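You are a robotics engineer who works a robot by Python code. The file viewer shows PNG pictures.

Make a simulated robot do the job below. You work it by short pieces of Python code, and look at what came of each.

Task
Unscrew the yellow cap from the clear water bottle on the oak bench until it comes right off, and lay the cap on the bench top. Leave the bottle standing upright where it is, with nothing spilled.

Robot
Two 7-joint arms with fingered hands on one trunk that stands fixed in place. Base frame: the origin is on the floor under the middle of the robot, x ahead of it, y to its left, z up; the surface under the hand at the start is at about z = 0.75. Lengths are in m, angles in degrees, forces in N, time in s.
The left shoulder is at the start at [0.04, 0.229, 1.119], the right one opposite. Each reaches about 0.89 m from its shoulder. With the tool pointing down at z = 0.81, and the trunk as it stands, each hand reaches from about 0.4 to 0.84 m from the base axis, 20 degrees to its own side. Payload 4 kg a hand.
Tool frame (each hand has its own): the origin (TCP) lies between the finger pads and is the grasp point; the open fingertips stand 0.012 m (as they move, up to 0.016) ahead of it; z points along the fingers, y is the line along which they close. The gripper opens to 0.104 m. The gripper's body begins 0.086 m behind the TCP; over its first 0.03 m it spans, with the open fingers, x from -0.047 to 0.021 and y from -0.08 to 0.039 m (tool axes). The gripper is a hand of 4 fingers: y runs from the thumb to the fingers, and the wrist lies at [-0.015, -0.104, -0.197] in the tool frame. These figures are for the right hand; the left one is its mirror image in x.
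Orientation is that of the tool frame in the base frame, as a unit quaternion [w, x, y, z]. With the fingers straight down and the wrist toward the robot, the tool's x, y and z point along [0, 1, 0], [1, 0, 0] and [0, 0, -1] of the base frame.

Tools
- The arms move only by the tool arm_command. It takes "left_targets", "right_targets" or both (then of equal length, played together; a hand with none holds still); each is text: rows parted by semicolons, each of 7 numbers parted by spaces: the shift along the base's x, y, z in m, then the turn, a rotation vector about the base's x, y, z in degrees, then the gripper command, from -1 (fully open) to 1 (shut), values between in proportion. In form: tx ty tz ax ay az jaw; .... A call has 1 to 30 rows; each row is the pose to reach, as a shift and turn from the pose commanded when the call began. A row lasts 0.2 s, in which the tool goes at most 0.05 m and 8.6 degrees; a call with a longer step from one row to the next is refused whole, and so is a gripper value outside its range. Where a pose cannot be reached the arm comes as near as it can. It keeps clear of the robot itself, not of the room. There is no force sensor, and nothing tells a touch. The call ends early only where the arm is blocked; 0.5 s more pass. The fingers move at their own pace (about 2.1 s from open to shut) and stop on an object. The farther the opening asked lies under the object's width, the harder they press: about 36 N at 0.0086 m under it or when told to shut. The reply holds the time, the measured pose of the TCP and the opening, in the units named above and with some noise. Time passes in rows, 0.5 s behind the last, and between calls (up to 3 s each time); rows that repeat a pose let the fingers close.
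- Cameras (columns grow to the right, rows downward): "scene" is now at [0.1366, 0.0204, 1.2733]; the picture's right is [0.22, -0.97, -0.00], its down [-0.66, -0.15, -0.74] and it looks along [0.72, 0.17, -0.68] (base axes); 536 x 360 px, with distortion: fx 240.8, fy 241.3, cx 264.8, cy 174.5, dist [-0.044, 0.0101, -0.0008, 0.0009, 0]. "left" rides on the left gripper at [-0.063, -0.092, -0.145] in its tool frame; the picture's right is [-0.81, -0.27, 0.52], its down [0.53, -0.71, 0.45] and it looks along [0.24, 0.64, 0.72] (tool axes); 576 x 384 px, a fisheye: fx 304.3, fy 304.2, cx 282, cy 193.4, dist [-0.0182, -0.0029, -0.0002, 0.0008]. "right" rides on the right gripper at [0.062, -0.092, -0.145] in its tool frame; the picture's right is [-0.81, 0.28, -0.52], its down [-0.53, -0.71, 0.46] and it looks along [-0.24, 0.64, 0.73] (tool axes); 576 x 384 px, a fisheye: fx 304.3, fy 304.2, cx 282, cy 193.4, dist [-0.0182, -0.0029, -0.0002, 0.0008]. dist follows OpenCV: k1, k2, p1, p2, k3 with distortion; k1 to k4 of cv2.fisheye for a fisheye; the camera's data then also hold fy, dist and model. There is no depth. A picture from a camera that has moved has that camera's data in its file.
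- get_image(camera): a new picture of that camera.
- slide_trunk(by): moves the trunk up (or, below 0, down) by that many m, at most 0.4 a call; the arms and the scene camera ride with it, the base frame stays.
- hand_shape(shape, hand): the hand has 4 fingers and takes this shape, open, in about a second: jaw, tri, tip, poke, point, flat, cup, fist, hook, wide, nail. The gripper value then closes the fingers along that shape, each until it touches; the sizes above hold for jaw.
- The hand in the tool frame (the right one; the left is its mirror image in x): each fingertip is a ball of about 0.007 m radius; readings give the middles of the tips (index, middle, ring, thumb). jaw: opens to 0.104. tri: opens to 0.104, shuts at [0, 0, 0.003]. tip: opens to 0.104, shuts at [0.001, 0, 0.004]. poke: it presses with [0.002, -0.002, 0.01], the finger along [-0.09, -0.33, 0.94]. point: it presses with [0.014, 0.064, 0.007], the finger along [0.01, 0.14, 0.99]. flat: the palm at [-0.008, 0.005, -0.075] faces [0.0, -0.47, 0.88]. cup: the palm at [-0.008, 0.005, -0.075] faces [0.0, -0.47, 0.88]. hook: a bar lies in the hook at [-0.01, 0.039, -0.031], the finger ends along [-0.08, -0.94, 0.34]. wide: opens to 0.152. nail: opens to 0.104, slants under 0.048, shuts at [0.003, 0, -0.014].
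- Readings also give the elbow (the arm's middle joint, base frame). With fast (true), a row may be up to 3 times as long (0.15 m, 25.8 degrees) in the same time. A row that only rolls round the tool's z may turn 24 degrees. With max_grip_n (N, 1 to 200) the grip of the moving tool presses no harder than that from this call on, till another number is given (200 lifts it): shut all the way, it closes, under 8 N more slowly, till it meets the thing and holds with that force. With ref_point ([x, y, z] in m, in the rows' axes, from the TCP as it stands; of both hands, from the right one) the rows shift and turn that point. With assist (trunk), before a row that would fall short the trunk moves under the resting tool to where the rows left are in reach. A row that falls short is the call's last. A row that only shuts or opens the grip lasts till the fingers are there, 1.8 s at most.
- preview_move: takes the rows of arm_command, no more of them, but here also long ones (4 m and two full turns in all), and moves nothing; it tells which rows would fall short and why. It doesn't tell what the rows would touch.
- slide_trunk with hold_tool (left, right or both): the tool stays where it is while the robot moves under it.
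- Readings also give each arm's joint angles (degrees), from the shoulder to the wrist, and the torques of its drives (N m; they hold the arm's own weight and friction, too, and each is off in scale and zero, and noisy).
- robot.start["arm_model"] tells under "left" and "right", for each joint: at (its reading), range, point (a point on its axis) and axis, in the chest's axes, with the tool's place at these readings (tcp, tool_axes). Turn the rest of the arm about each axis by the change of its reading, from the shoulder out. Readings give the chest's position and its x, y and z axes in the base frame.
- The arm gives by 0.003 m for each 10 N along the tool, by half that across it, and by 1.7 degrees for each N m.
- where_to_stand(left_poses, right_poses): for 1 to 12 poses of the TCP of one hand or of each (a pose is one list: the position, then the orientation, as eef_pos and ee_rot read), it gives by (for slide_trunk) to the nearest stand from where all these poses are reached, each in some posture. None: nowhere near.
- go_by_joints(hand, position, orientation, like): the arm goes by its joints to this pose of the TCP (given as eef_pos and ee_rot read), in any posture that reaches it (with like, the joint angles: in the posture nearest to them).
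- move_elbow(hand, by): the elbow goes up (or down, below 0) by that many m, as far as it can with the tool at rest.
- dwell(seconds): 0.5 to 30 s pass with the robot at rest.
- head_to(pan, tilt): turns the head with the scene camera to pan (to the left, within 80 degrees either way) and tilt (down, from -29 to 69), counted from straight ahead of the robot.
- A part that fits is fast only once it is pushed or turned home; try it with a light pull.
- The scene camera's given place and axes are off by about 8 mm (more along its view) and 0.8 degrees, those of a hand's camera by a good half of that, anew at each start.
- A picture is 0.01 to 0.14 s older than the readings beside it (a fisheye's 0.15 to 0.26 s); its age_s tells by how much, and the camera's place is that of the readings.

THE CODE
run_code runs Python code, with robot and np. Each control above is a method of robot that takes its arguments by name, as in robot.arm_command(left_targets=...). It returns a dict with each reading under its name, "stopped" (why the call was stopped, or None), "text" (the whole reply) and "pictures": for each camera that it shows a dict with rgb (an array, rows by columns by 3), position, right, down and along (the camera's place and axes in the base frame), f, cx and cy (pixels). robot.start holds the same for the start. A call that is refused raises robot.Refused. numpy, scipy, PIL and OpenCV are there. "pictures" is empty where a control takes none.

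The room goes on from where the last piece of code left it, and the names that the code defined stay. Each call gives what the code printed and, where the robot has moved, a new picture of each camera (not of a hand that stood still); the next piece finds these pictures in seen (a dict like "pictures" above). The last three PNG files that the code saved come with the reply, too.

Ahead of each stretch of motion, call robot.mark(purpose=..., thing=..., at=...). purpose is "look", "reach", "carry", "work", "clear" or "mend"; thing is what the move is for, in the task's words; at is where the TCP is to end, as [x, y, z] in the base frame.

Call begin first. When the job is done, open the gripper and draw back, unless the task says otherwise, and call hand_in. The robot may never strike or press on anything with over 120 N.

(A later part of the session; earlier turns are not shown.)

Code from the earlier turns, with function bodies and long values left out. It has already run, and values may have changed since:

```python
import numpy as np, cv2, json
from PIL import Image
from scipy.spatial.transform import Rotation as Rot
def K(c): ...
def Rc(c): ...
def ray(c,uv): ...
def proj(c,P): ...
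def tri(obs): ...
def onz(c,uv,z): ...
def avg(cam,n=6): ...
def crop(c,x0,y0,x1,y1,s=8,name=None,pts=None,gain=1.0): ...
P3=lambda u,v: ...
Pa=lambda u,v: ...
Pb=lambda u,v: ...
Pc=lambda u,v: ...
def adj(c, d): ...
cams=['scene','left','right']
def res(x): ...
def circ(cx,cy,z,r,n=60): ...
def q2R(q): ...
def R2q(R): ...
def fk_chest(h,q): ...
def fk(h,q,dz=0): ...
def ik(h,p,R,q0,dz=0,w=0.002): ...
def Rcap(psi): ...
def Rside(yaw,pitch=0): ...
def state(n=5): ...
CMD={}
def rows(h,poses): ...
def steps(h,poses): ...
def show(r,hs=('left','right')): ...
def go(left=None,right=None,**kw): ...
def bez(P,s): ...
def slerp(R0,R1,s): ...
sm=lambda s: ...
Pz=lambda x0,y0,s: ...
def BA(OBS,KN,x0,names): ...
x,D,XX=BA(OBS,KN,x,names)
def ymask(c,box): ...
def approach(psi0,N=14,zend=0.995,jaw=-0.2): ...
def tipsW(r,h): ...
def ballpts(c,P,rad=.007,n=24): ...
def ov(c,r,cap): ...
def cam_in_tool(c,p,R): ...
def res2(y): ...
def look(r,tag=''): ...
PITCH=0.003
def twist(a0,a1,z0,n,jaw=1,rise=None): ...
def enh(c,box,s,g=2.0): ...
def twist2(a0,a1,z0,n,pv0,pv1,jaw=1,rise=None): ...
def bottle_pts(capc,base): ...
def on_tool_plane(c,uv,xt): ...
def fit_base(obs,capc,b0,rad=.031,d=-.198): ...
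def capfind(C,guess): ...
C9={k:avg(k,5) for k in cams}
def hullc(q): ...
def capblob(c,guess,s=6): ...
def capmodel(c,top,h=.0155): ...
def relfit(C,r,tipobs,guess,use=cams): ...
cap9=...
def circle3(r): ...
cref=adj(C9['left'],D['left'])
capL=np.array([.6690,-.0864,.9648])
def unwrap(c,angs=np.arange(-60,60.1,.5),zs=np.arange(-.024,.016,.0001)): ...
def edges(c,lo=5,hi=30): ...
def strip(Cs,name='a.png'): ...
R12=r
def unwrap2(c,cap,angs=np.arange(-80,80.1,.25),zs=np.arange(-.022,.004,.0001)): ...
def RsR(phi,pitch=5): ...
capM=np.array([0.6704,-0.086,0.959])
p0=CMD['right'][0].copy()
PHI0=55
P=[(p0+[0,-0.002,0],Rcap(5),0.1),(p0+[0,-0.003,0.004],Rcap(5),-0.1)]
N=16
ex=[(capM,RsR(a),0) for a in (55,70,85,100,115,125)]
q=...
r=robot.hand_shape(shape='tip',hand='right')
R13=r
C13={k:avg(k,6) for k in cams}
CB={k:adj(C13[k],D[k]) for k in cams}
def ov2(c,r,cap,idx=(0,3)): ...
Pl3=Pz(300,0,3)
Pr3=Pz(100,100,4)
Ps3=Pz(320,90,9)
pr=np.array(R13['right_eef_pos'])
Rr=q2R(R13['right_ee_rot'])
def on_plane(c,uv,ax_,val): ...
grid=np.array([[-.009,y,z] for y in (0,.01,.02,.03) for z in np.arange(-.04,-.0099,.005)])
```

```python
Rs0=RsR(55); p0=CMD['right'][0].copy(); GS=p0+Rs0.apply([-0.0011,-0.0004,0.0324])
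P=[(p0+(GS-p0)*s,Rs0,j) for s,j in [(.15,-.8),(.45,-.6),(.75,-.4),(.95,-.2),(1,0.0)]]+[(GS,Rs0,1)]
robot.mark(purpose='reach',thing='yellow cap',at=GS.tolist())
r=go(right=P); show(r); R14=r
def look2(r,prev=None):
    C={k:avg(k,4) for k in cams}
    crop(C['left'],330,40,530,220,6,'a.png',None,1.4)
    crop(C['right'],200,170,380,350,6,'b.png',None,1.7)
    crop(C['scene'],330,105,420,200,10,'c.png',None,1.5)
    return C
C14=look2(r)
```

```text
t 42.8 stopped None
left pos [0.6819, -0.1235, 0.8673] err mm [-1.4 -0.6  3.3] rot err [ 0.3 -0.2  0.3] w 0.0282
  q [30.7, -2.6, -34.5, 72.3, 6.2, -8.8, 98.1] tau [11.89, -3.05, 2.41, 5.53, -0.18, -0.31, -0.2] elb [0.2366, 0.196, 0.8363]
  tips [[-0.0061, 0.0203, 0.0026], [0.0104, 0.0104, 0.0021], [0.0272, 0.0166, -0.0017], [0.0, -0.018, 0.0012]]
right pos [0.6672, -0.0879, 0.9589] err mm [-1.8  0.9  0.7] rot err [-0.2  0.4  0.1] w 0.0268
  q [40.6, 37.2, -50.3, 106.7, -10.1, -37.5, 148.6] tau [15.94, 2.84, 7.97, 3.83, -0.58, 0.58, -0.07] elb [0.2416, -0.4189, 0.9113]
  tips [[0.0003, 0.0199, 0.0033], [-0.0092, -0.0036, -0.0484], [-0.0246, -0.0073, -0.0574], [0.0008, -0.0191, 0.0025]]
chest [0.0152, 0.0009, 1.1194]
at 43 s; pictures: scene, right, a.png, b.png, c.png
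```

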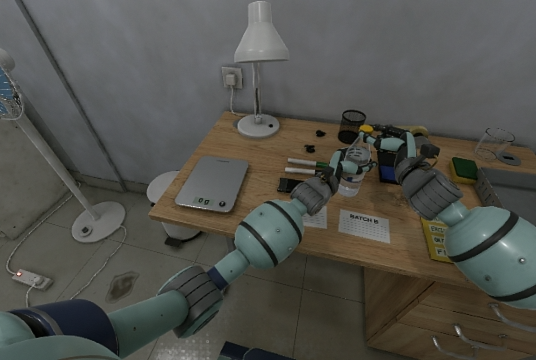

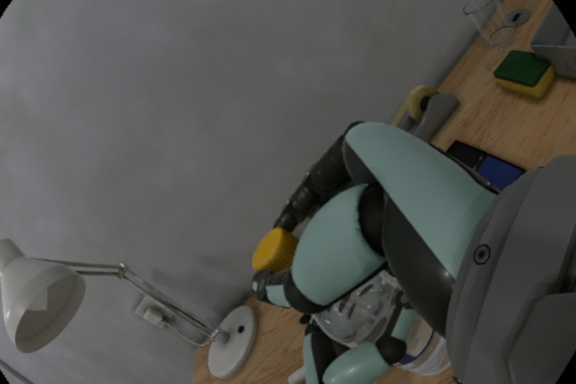

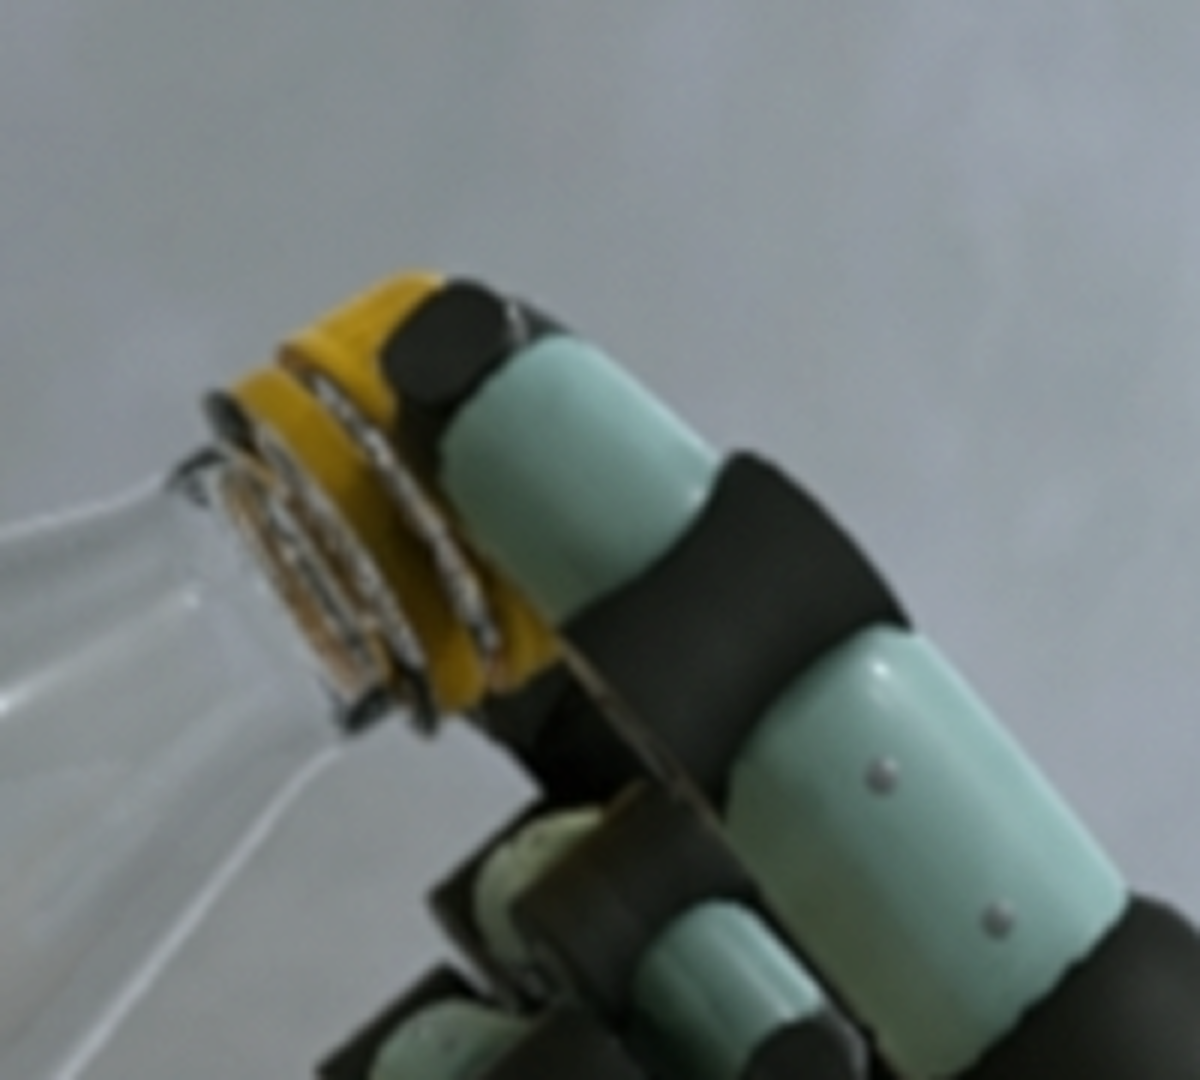

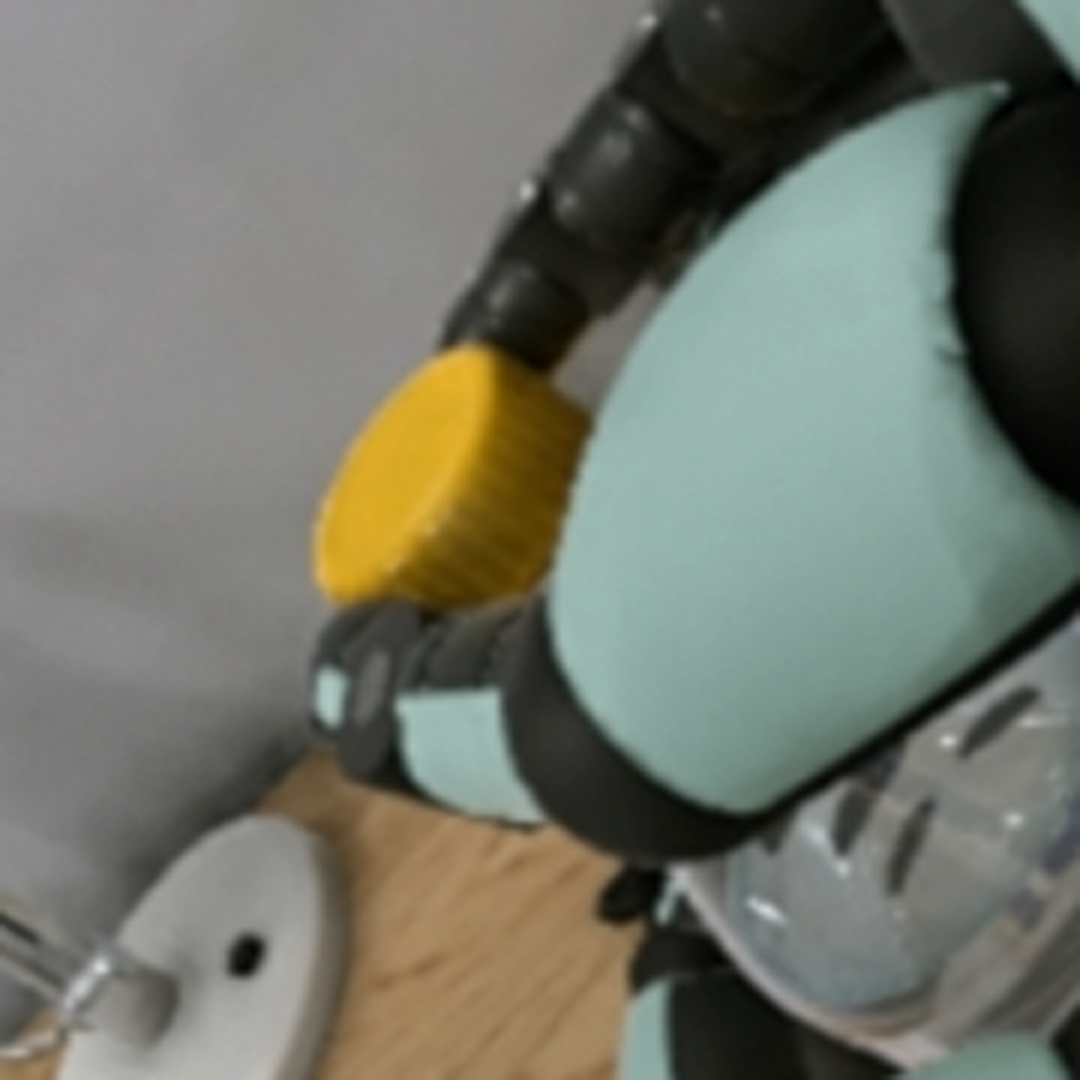

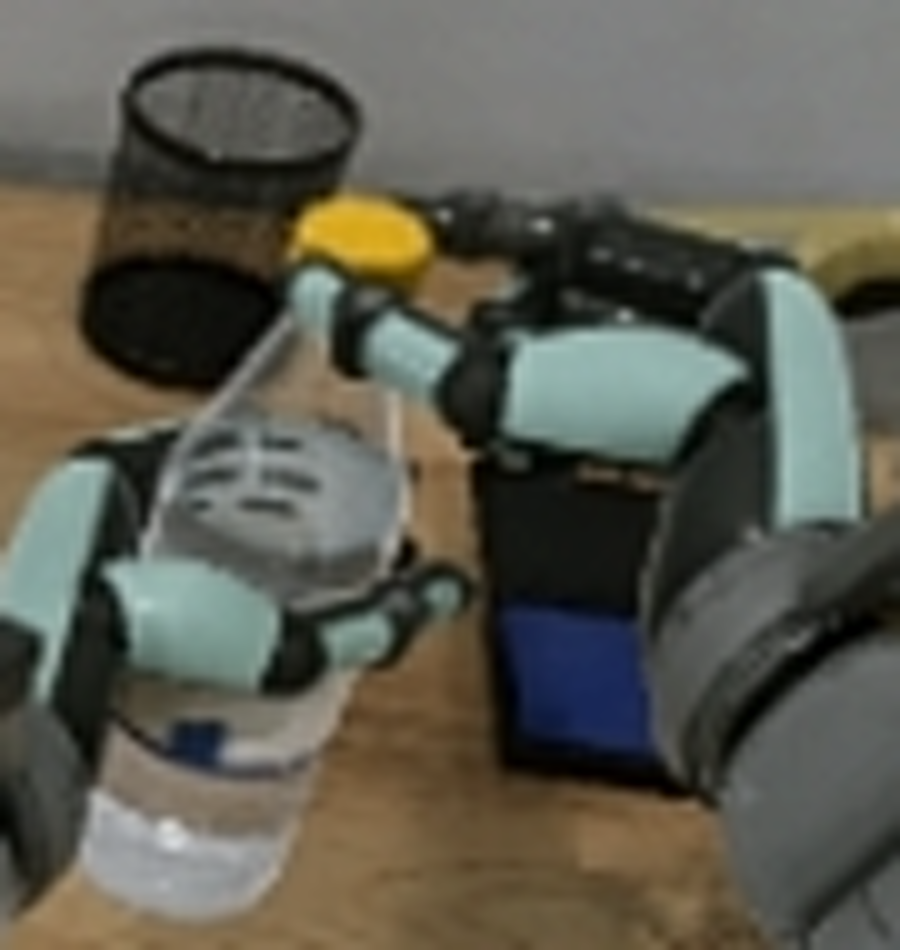

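```python
pvs=np.array([0,0,0.002]); AXS=GS+Rs0.apply(pvs)
def swing(a0,a1,z0,n,jaw=1):
    return [(np.r_[AXS[:2],z0+PITCH*(a1-a0)/360*i/n]-RsR(a0+(a1-a0)*i/n).apply(pvs),RsR(a0+(a1-a0)*i/n),jaw) for i in range(1,n+1)]
robot.mark(purpose='work',thing='yellow cap',at=GS.tolist())
r=go(right=swing(55,80,AXS[2],4)); show(r); R15=r
C15={k:avg(k,6) for k in cams}
Image.fromarray(np.hstack([crop(C[ 'left'],340,40,490,190,5,None,None,1.4) for C in (C14,C15)])).save('a.png')
Image.fromarray(np.hstack([crop(C['right'],235,200,325,300,8,None,None,1.7) for C in (C14,C15)])).save('b.png')
Image.fromarray(np.hstack([crop(C['scene'],330,105,410,200,8,None,None,1.5) for C in (C14,C15)])).save('c.png')
```

```text
t 44.0 stopped None
left pos [0.6808, -0.1237, 0.8673] err mm [-2.5 -0.8  3.3] rot err [ 0.4 -0.1  1. ] w 0.0276
  q [30.1, -3.5, -33.3, 72.4, 5.1, -9.2, 97.6] tau [11.32, -1.95, 2.89, 5.17, -0.14, -0.41, -0.17] elb [0.2334, 0.1901, 0.8372]
  tips [[-0.0058, 0.0222, 0.0023], [0.0104, 0.0104, 0.0021], [0.0272, 0.0166, -0.0017], [0.0, -0.018, 0.0012]]
right pos [0.6688, -0.0889, 0.9604] err mm [-1.   0.2  2. ] rot err [-0.3  0.1 -0.6] w 0.0252
  q [59.8, 46.5, -71.3, 92.5, 12.6, -1.1, 143.2] tau [18.8, 4.71, 9.89, 1.82, 0.15, 1.08, 0.03] elb [0.2681, -0.4594, 0.9982]
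  tips [[-0.0002, 0.0204, 0.0016], [-0.0088, -0.0032, -0.0591], [-0.0248, -0.0054, -0.066], [0.0008, -0.0191, 0.0025]]
chest [0.0154, 0.0008, 1.1194]
at 44 s; pictures: scene, right, a.png, b.png, c.png
```

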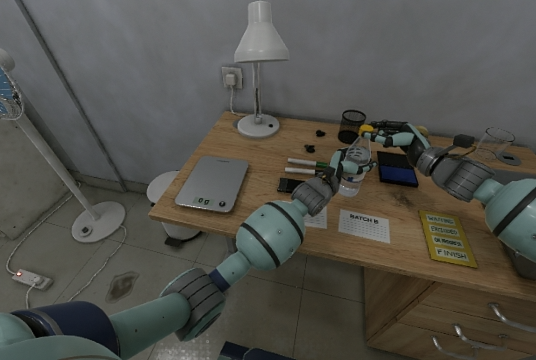

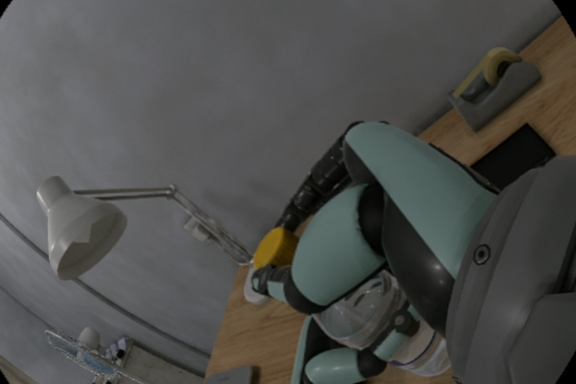

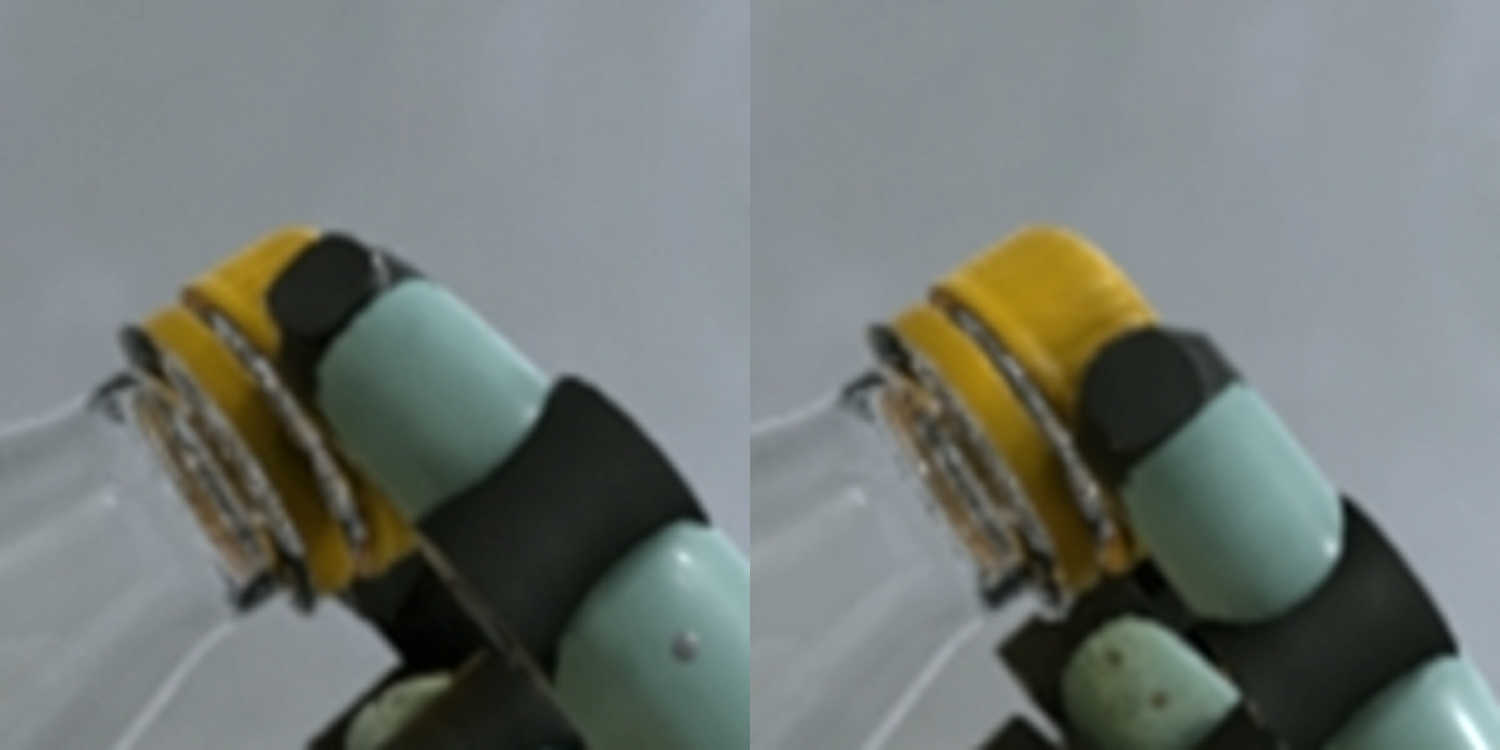

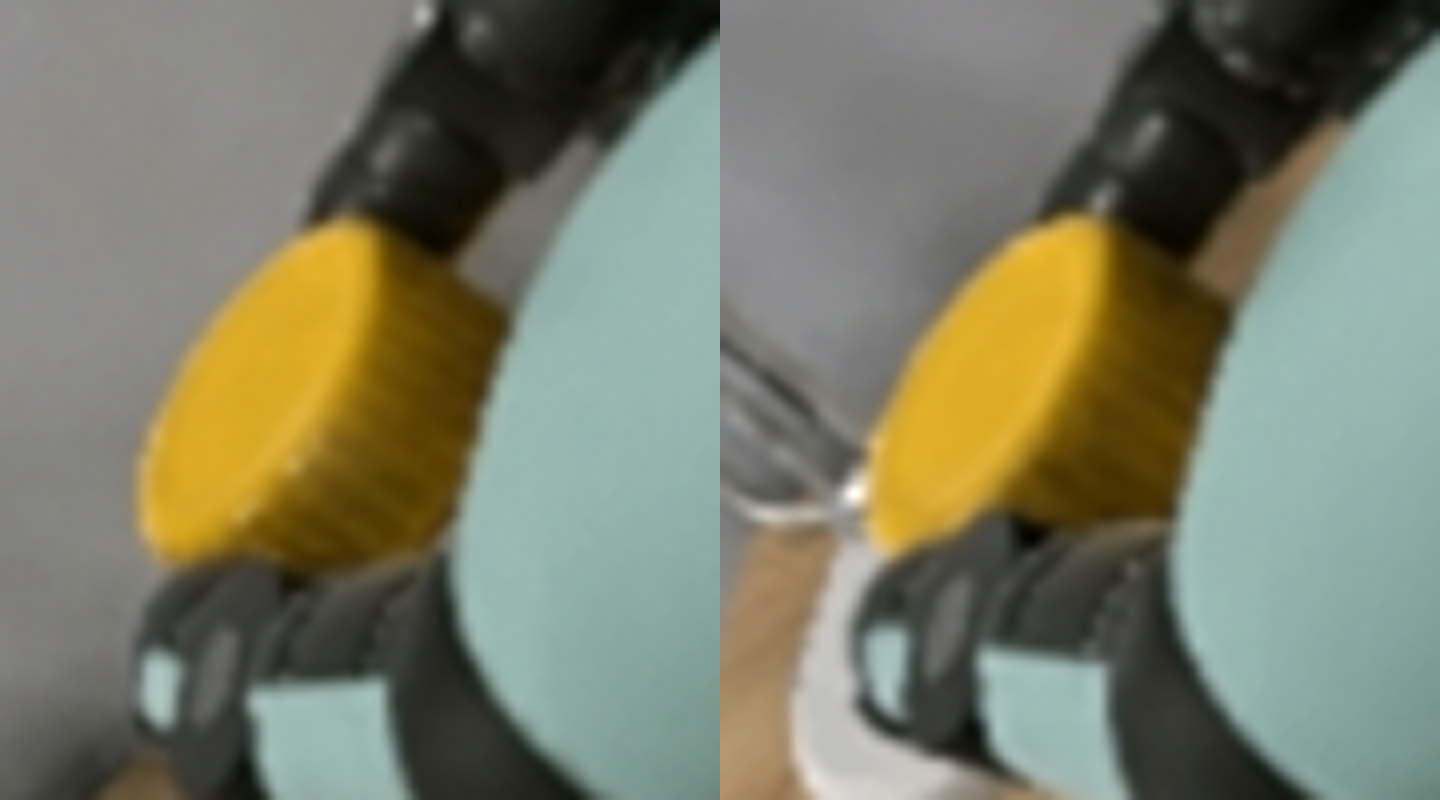

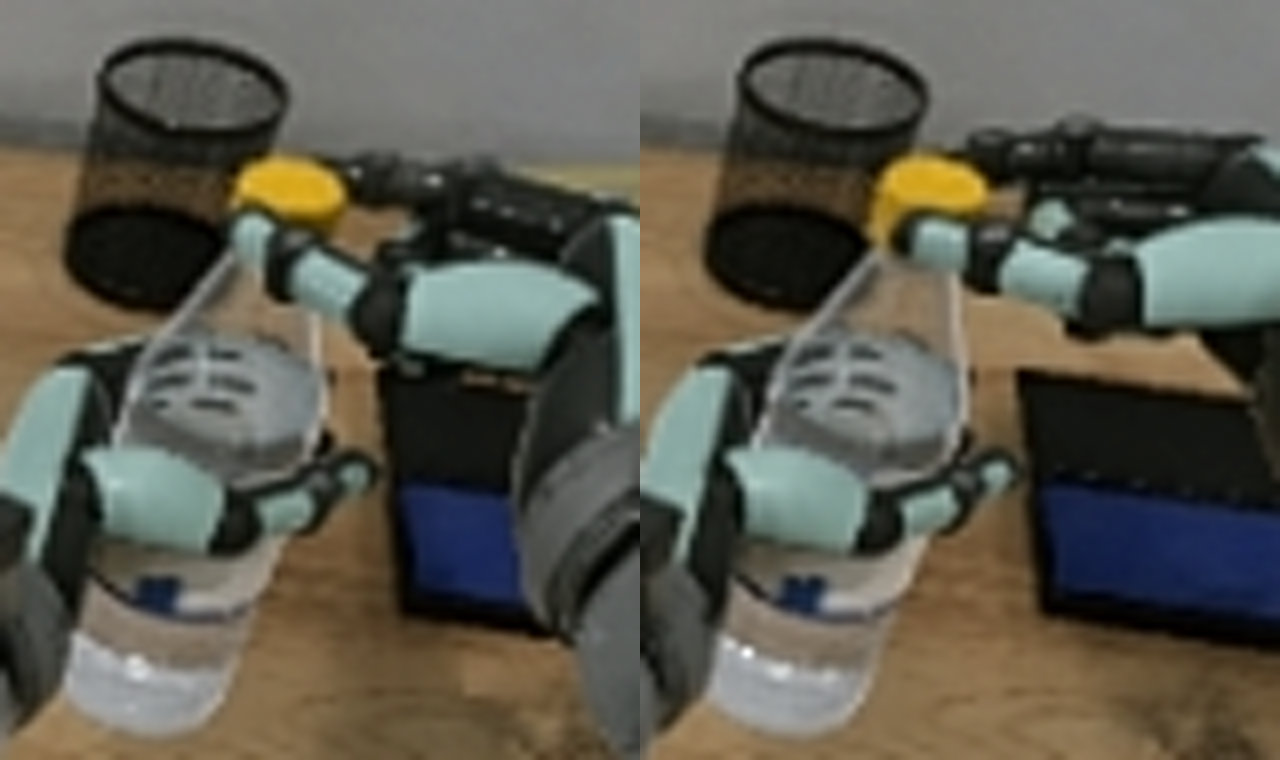

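```python
C15b={k:avg(k,30) for k in ['left','right']}
def ribs(sets,name='a.png'):
    ims=[]
    for c,cp_ in sets:
        U,a0=unwrap2(dict(cref,rgb=c['rgb']),cp_); g=U[...,:2].mean(-1); g=cv2.GaussianBlur(g,(0,0),sigmaX=1,sigmaY=8); hp=g-cv2.GaussianBlur(g,(0,0),sigmaX=18,sigmaY=.1)
        ims.append(np.hstack([np.clip(U*1.4,0,255),np.repeat(np.clip(128+hp*25,0,255)[...,None],3,-1)])[::-1].astype(np.uint8))
    Image.fromarray(np.vstack(ims)).save(name)
cq=capL+[-.0004,-.0007,0]
ribs([(C9['left'],capL),(C13['left'],cq),(C14['left'],cq),(C15b['left'],cq)])
for C in (C9,C13,C14,C15b): print(edges(C['left'],-45,-25)[:4],edges(C['left'],-25,-5)[:4],edges(C['left'],25,45)[:4])
Image.fromarray(np.hstack([enh(C['right'],(245,215,315,285),10,1.6) for C in (C14,C15b)])).save('b.png')
```

```text
[-17.05 -13.08 -11.32   0.31] [-16.93 -12.86 -11.28   0.49] [-16.73 -13.01 -11.07   0.62]
[-17.28 -13.45 -11.89  -0.26] [-17.28 -13.23 -11.77   0.07] [-17.16 -13.17 -11.46   0.38]
[-17.43 -13.55 -11.99  -4.85] [-17.45 -13.29 -11.65  -8.79] [-20.26 -19.16 -17.18 -13.49]
[-17.33 -13.55 -12.02  -0.47] [-17.28 -13.31 -11.66  -0.05] [-20.28 -18.98 -17.46 -13.38]
at 44 s; pictures: a.png, b.png
```

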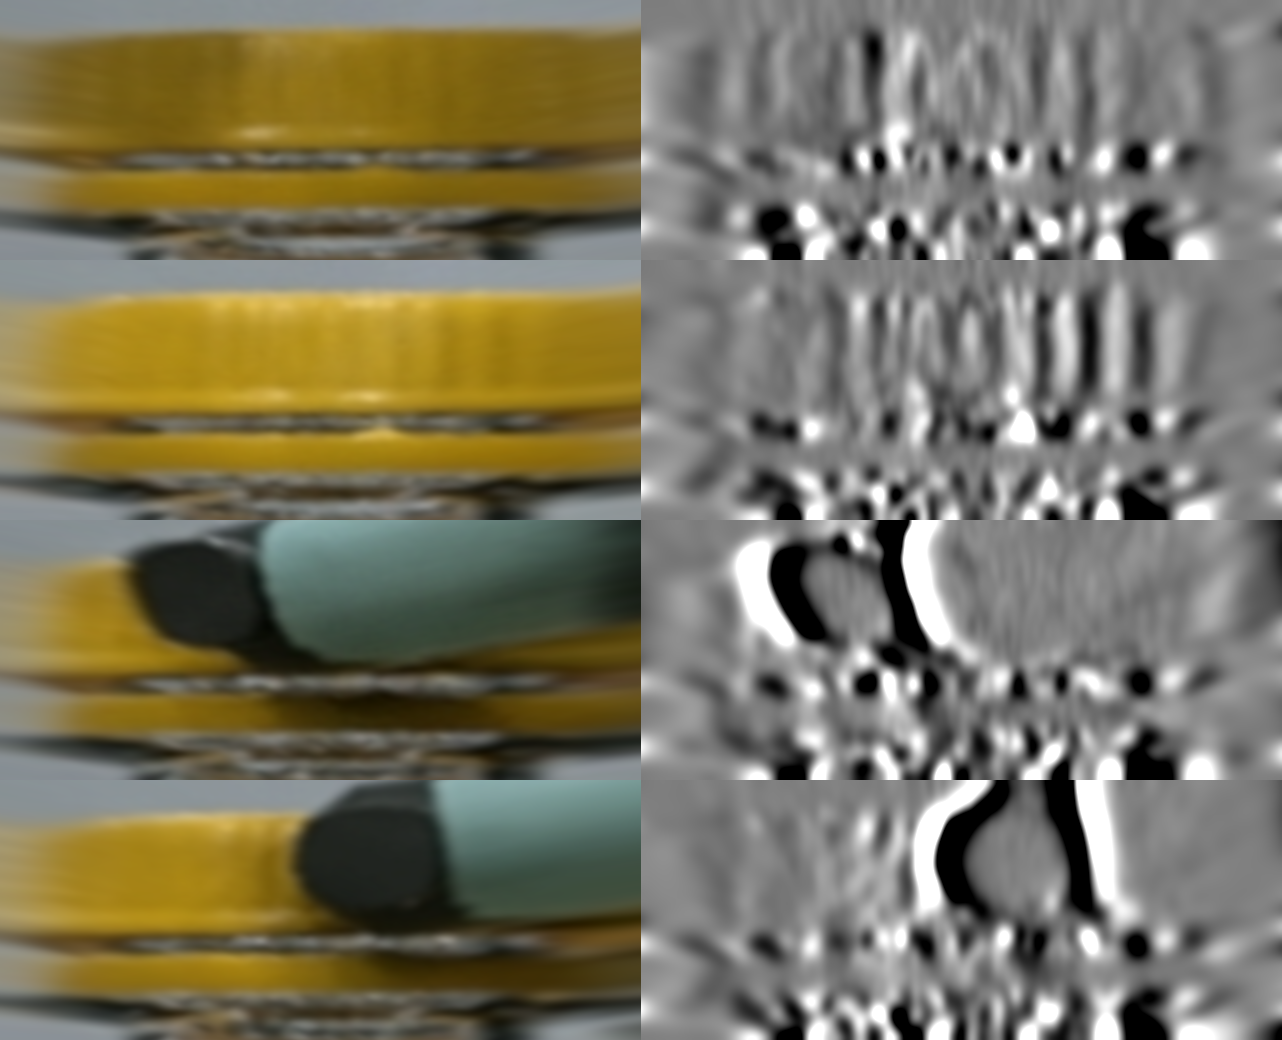

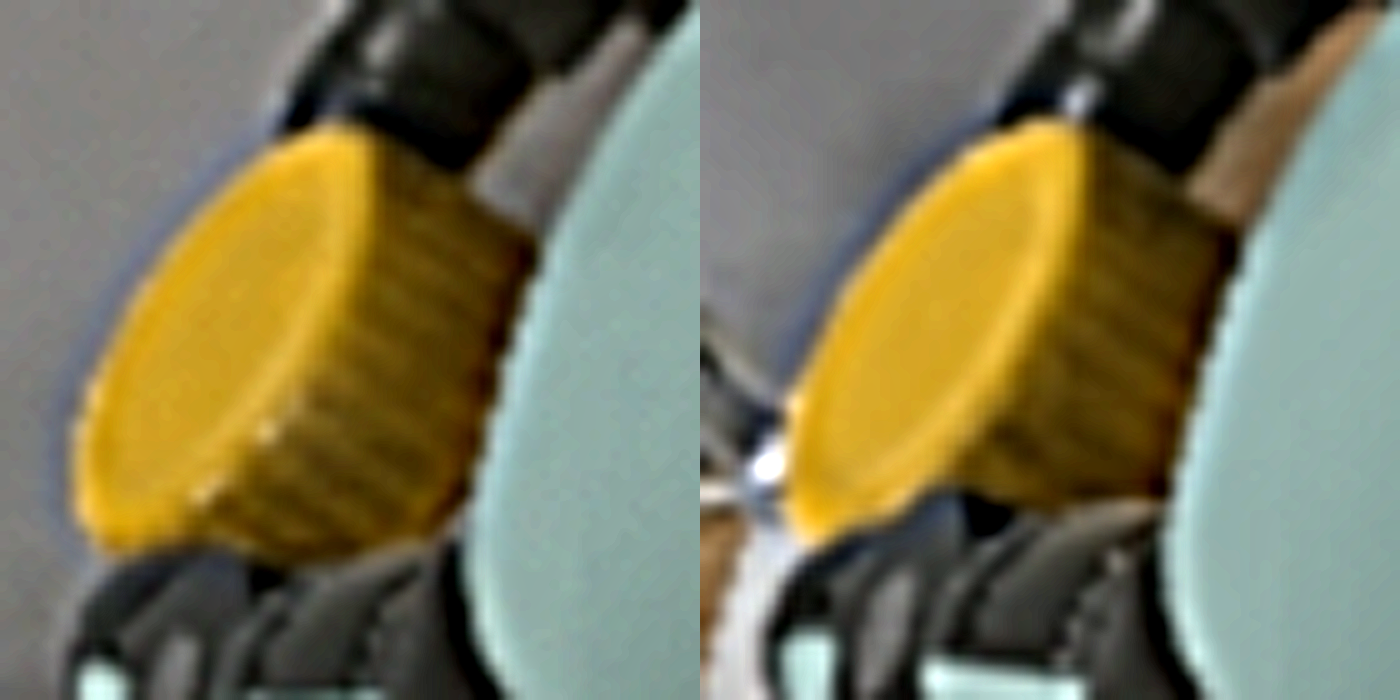

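```python
r=go(right=swing(80,113,CMD['right'][0][2]+RsR(80).apply(pvs)[2],5)); show(r); R16=r
C16={k:avg(k,16) for k in cams}
ribs([(C13['left'],cq),(C15b['left'],cq),(C16['left'],cq)])
for C in (C9,C13,C15b,C16): print(edges(C['left'],-45,-25)[:4],edges(C['left'],-25,-5)[:4],edges(C['left'],5,25)[:4])
Image.fromarray(np.hstack([enh(C['right'],(245,215,315,285),10,1.6) for C in (C15b,C16)])).save('b.png')
Image.fromarray(np.hstack([crop(C[ 'left'],340,40,490,190,5,None,None,1.4) for C in (C13,C16)])).save('c.png')
```

```text
t 45.6 stopped None
left pos [0.6815, -0.1226, 0.8669] err mm [-1.8  0.3  2.9] rot err [ 0.2 -0.1  0.4] w 0.028
  q [30.7, -2.6, -34.4, 72.2, 6.3, -8.7, 98.1] tau [12.23, -3.71, 0.21, 5.83, -0.06, 0.02, -0.15] elb [0.2391, 0.1935, 0.8353]
  tips [[-0.0077, 0.0219, 0.002], [0.0104, 0.0104, 0.0021], [0.0272, 0.0166, -0.0017], [0.0, -0.018, 0.0012]]
right pos [0.668, -0.089, 0.9605] err mm [-2.9 -0.   1.8] rot err [-0.1 -0.1  0.1] w 0.0252
  q [79.6, 32.2, -98.3, 51.7, 7.8, 56.3, 159.3] tau [21.63, -0.12, 7.74, -1.71, 0.94, -0.07, -0.08] elb [0.343, -0.3856, 1.0609]
  tips [[0.0004, 0.0219, 0.0031], [-0.009, -0.0022, -0.0591], [-0.0251, -0.004, -0.0643], [-0.0006, -0.0164, 0.0017]]
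chest [0.0147, 0.0005, 1.1194]
[-17.05 -13.08 -11.32   0.31] [-16.93 -12.86 -11.28   0.49] [-16.75 -12.74 -11.15   0.67]
[-17.28 -13.45 -11.89  -0.26] [-17.28 -13.23 -11.77   0.07] [-17.27 -12.94 -11.67   0.24]
[-17.33 -13.55 -12.02  -0.47] [-17.28 -13.31 -11.66  -0.05] [-23.26 -22.44 -19.74 -18.98]
[-17.08 -13.16 -11.22   0.58] [-17.06 -12.85 -11.09   0.88] [-17.03 -12.71 -10.94   0.97]
at 46 s; pictures: scene, right, a.png, b.png, c.png
```

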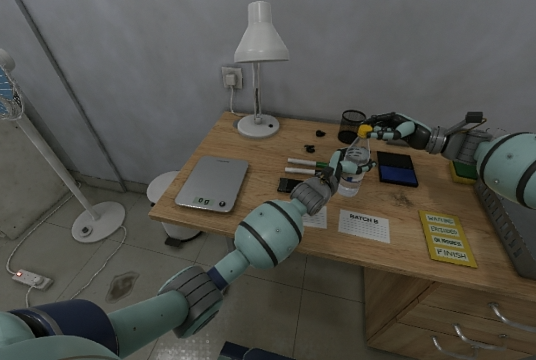

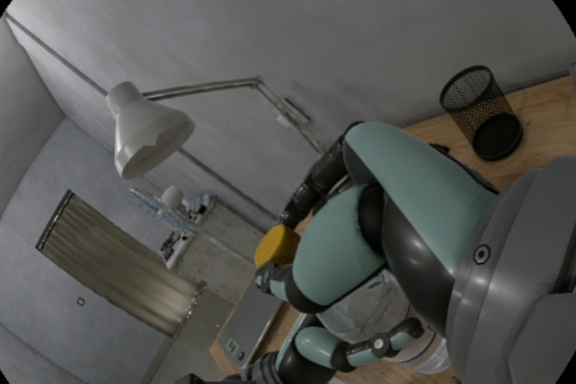

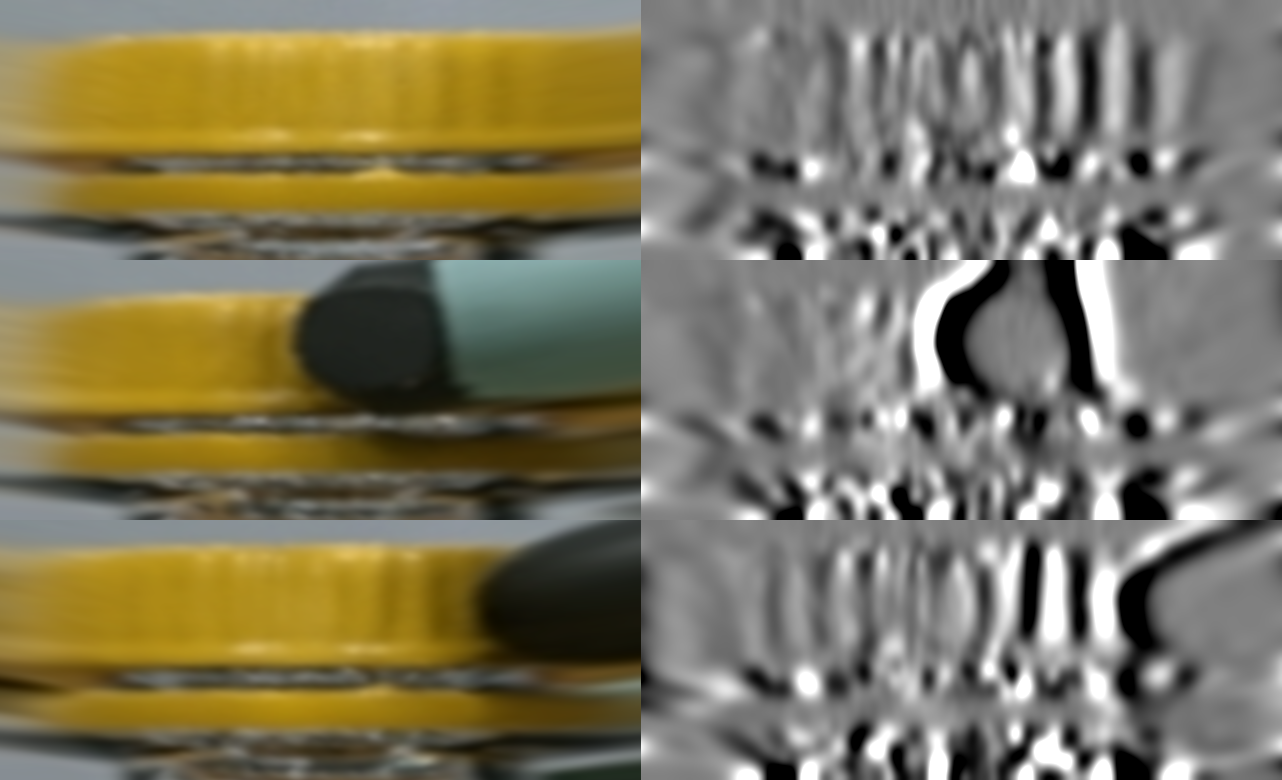

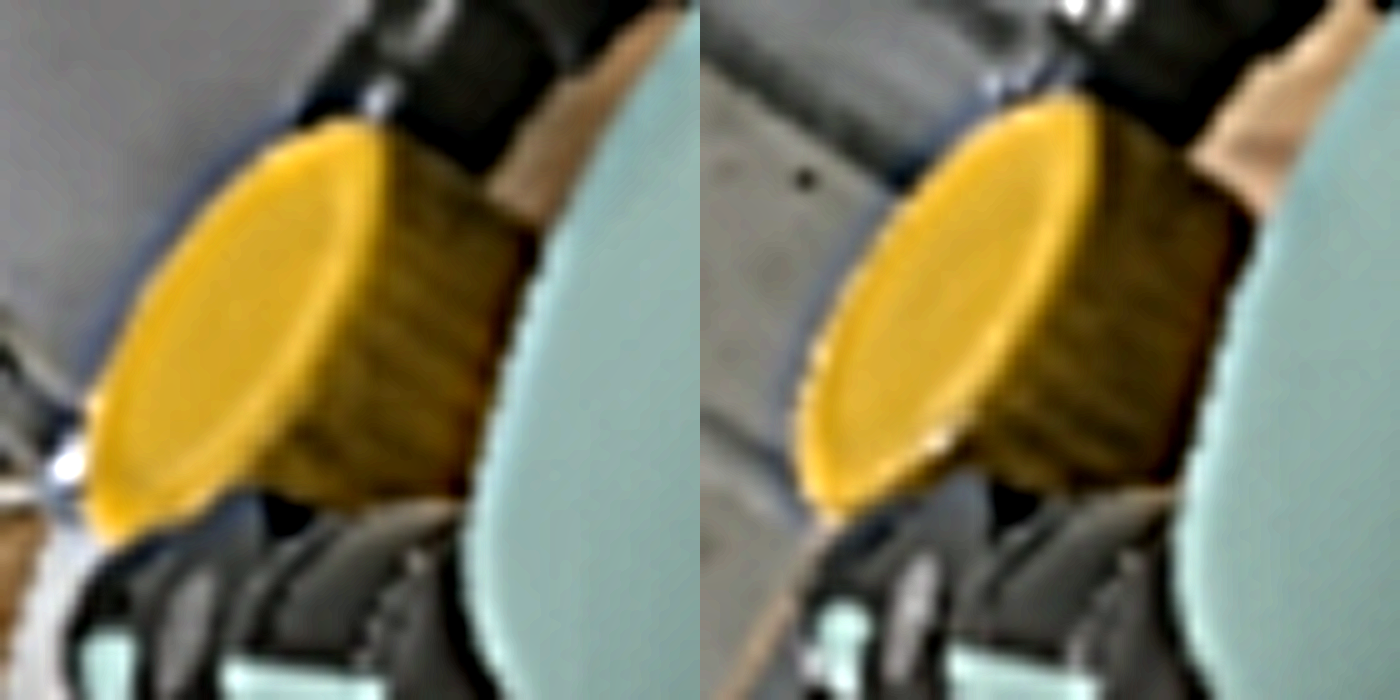

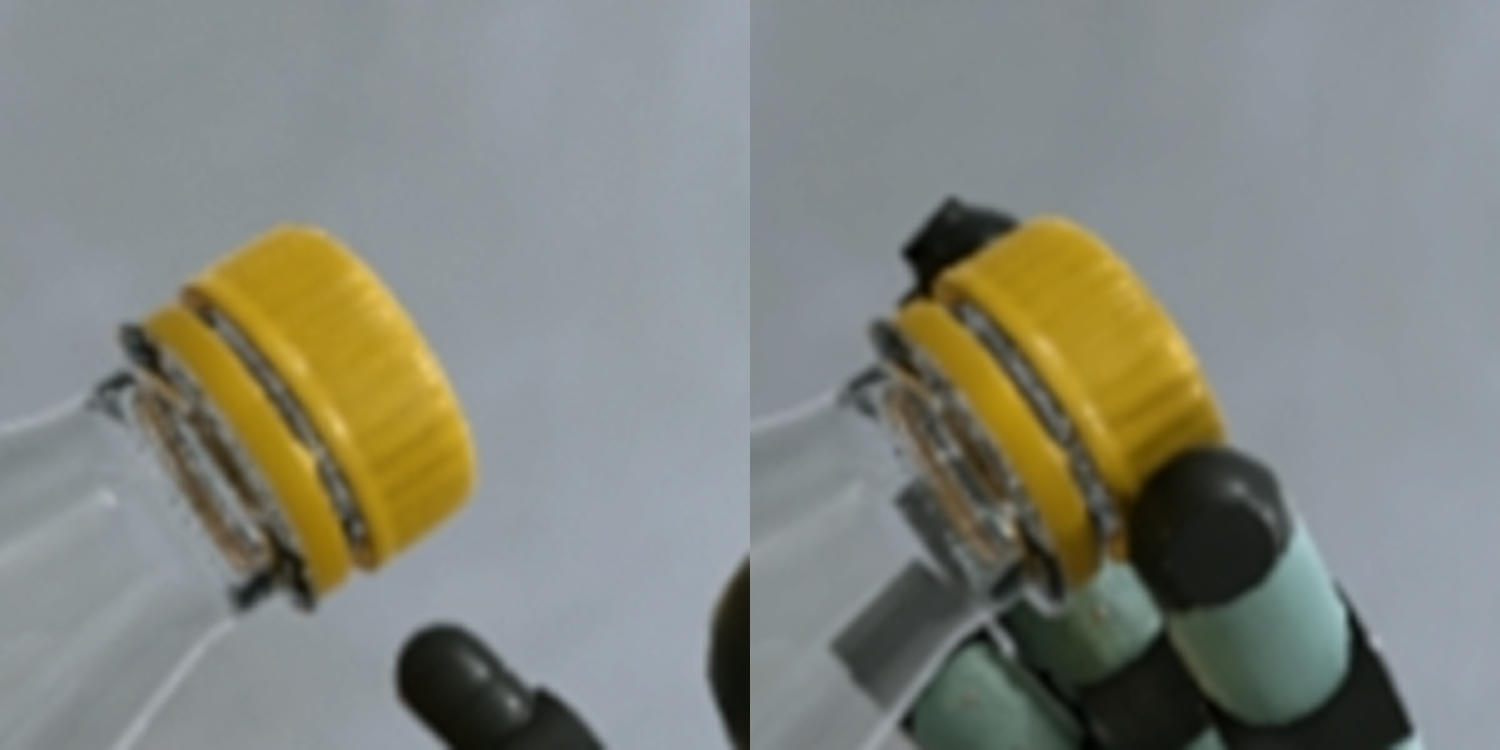

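```python
AX=np.array([0.6715,-0.0868,0]); ZG=0.9618
p0=CMD['right'][0].copy(); c0=p0+RsR(113).apply(pvs); c1=np.r_[AX[:2],ZG-0.002]
P=[(p0,RsR(113),0.1)]
N=20
for i in range(1,N+1):
    s=0.45*sm(i/N)+0.55*i/N; R=RsR(113+(15-113)*s,5+85*s); back=0.014*sm(i/4)*(1-sm((i-14)/6))
    P.append((c0+(c1-c0)*s-R.apply(pvs+[0,0,back]),R,-0.1))
print(steps('right',P).max(0),P[-1][0],np.degrees((P[-1][1]*Rcap(-75).inv()).magnitude()))
pv_=robot.preview_move(right_targets=rows('right',P+[(P[-1][0],Rcap(a),0) for a in (-40,0,40,70,95)]))['text']; print(pv_)
if pv_.startswith('every'):
    robot.mark(purpose='reach',thing='yellow cap',at=P[-1][0].tolist())
    r=go(right=P,left=[tuple(CMD['left'])]*len(P),max_grip_n=18); show(r); R17=r
    C17={k:avg(k,6) for k in cams}; CB={k:adj(C17[k],D[k]) for k in cams}; g=np.array([.670,-.0867,.9655])
    crop(CB['left'],330,20,530,200,6,'a.png',ov2(CB['left'],r,g),1.4)
    crop(CB['right'],190,170,350,350,7,'b.png',ov2(CB['right'],r,g),1.9)
    crop(CB['scene'],335,95,415,160,14,'c.png',ov2(CB['scene'],r,g),1.5)
```

```text
[0.0049 7.9296] [ 0.6715 -0.0868  0.9618] 1.431249606658583e-14
every row is in reach
right fingertips at the last pose, as now bent (base frame): [[0.668, -0.065, 0.96], [0.678, -0.088, 1.022], [0.695, -0.088, 1.028], [0.671, -0.103, 0.961]]
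t 52.0 stopped None
left pos [0.6803, -0.1232, 0.8658] err mm [-3.  -0.3  1.8] rot err [ 0.2 -0.1  0.2] w 0.0292
  q [30.7, -2.5, -34.7, 71.9, 6.3, -8.3, 98.1] tau [12.22, -3.09, 1.92, 5.82, -0.14, -0.23, -0.2] elb [0.2363, 0.197, 0.84]
  tips [[-0.0071, 0.0255, 0.0022], [0.0114, 0.0099, 0.0021], [0.0268, 0.0157, -0.0019], [-0.0001, -0.0185, 0.001]]
right pos [0.6695, -0.0868, 0.9613] err mm [-2.   0.  -0.5] rot err [-0.1  0.5  0.1] w 0.0555
  q [105.8, -1.3, -116.1, 49.8, 87.3, -100.0, 119.8] tau [22.34, 0.98, 5.23, -5.09, -0.56, -0.25, -0.01] elb [0.3739, -0.1941, 1.2034]
  tips [[0.0003, 0.036, 0.0043], [-0.0084, -0.0032, -0.0467], [-0.0254, -0.0071, -0.0544], [0.0003, -0.0367, 0.0032]]
chest [0.0157, 0.0005, 1.1216]
at 52 s; pictures: scene, right, a.png, b.png, c.png
```

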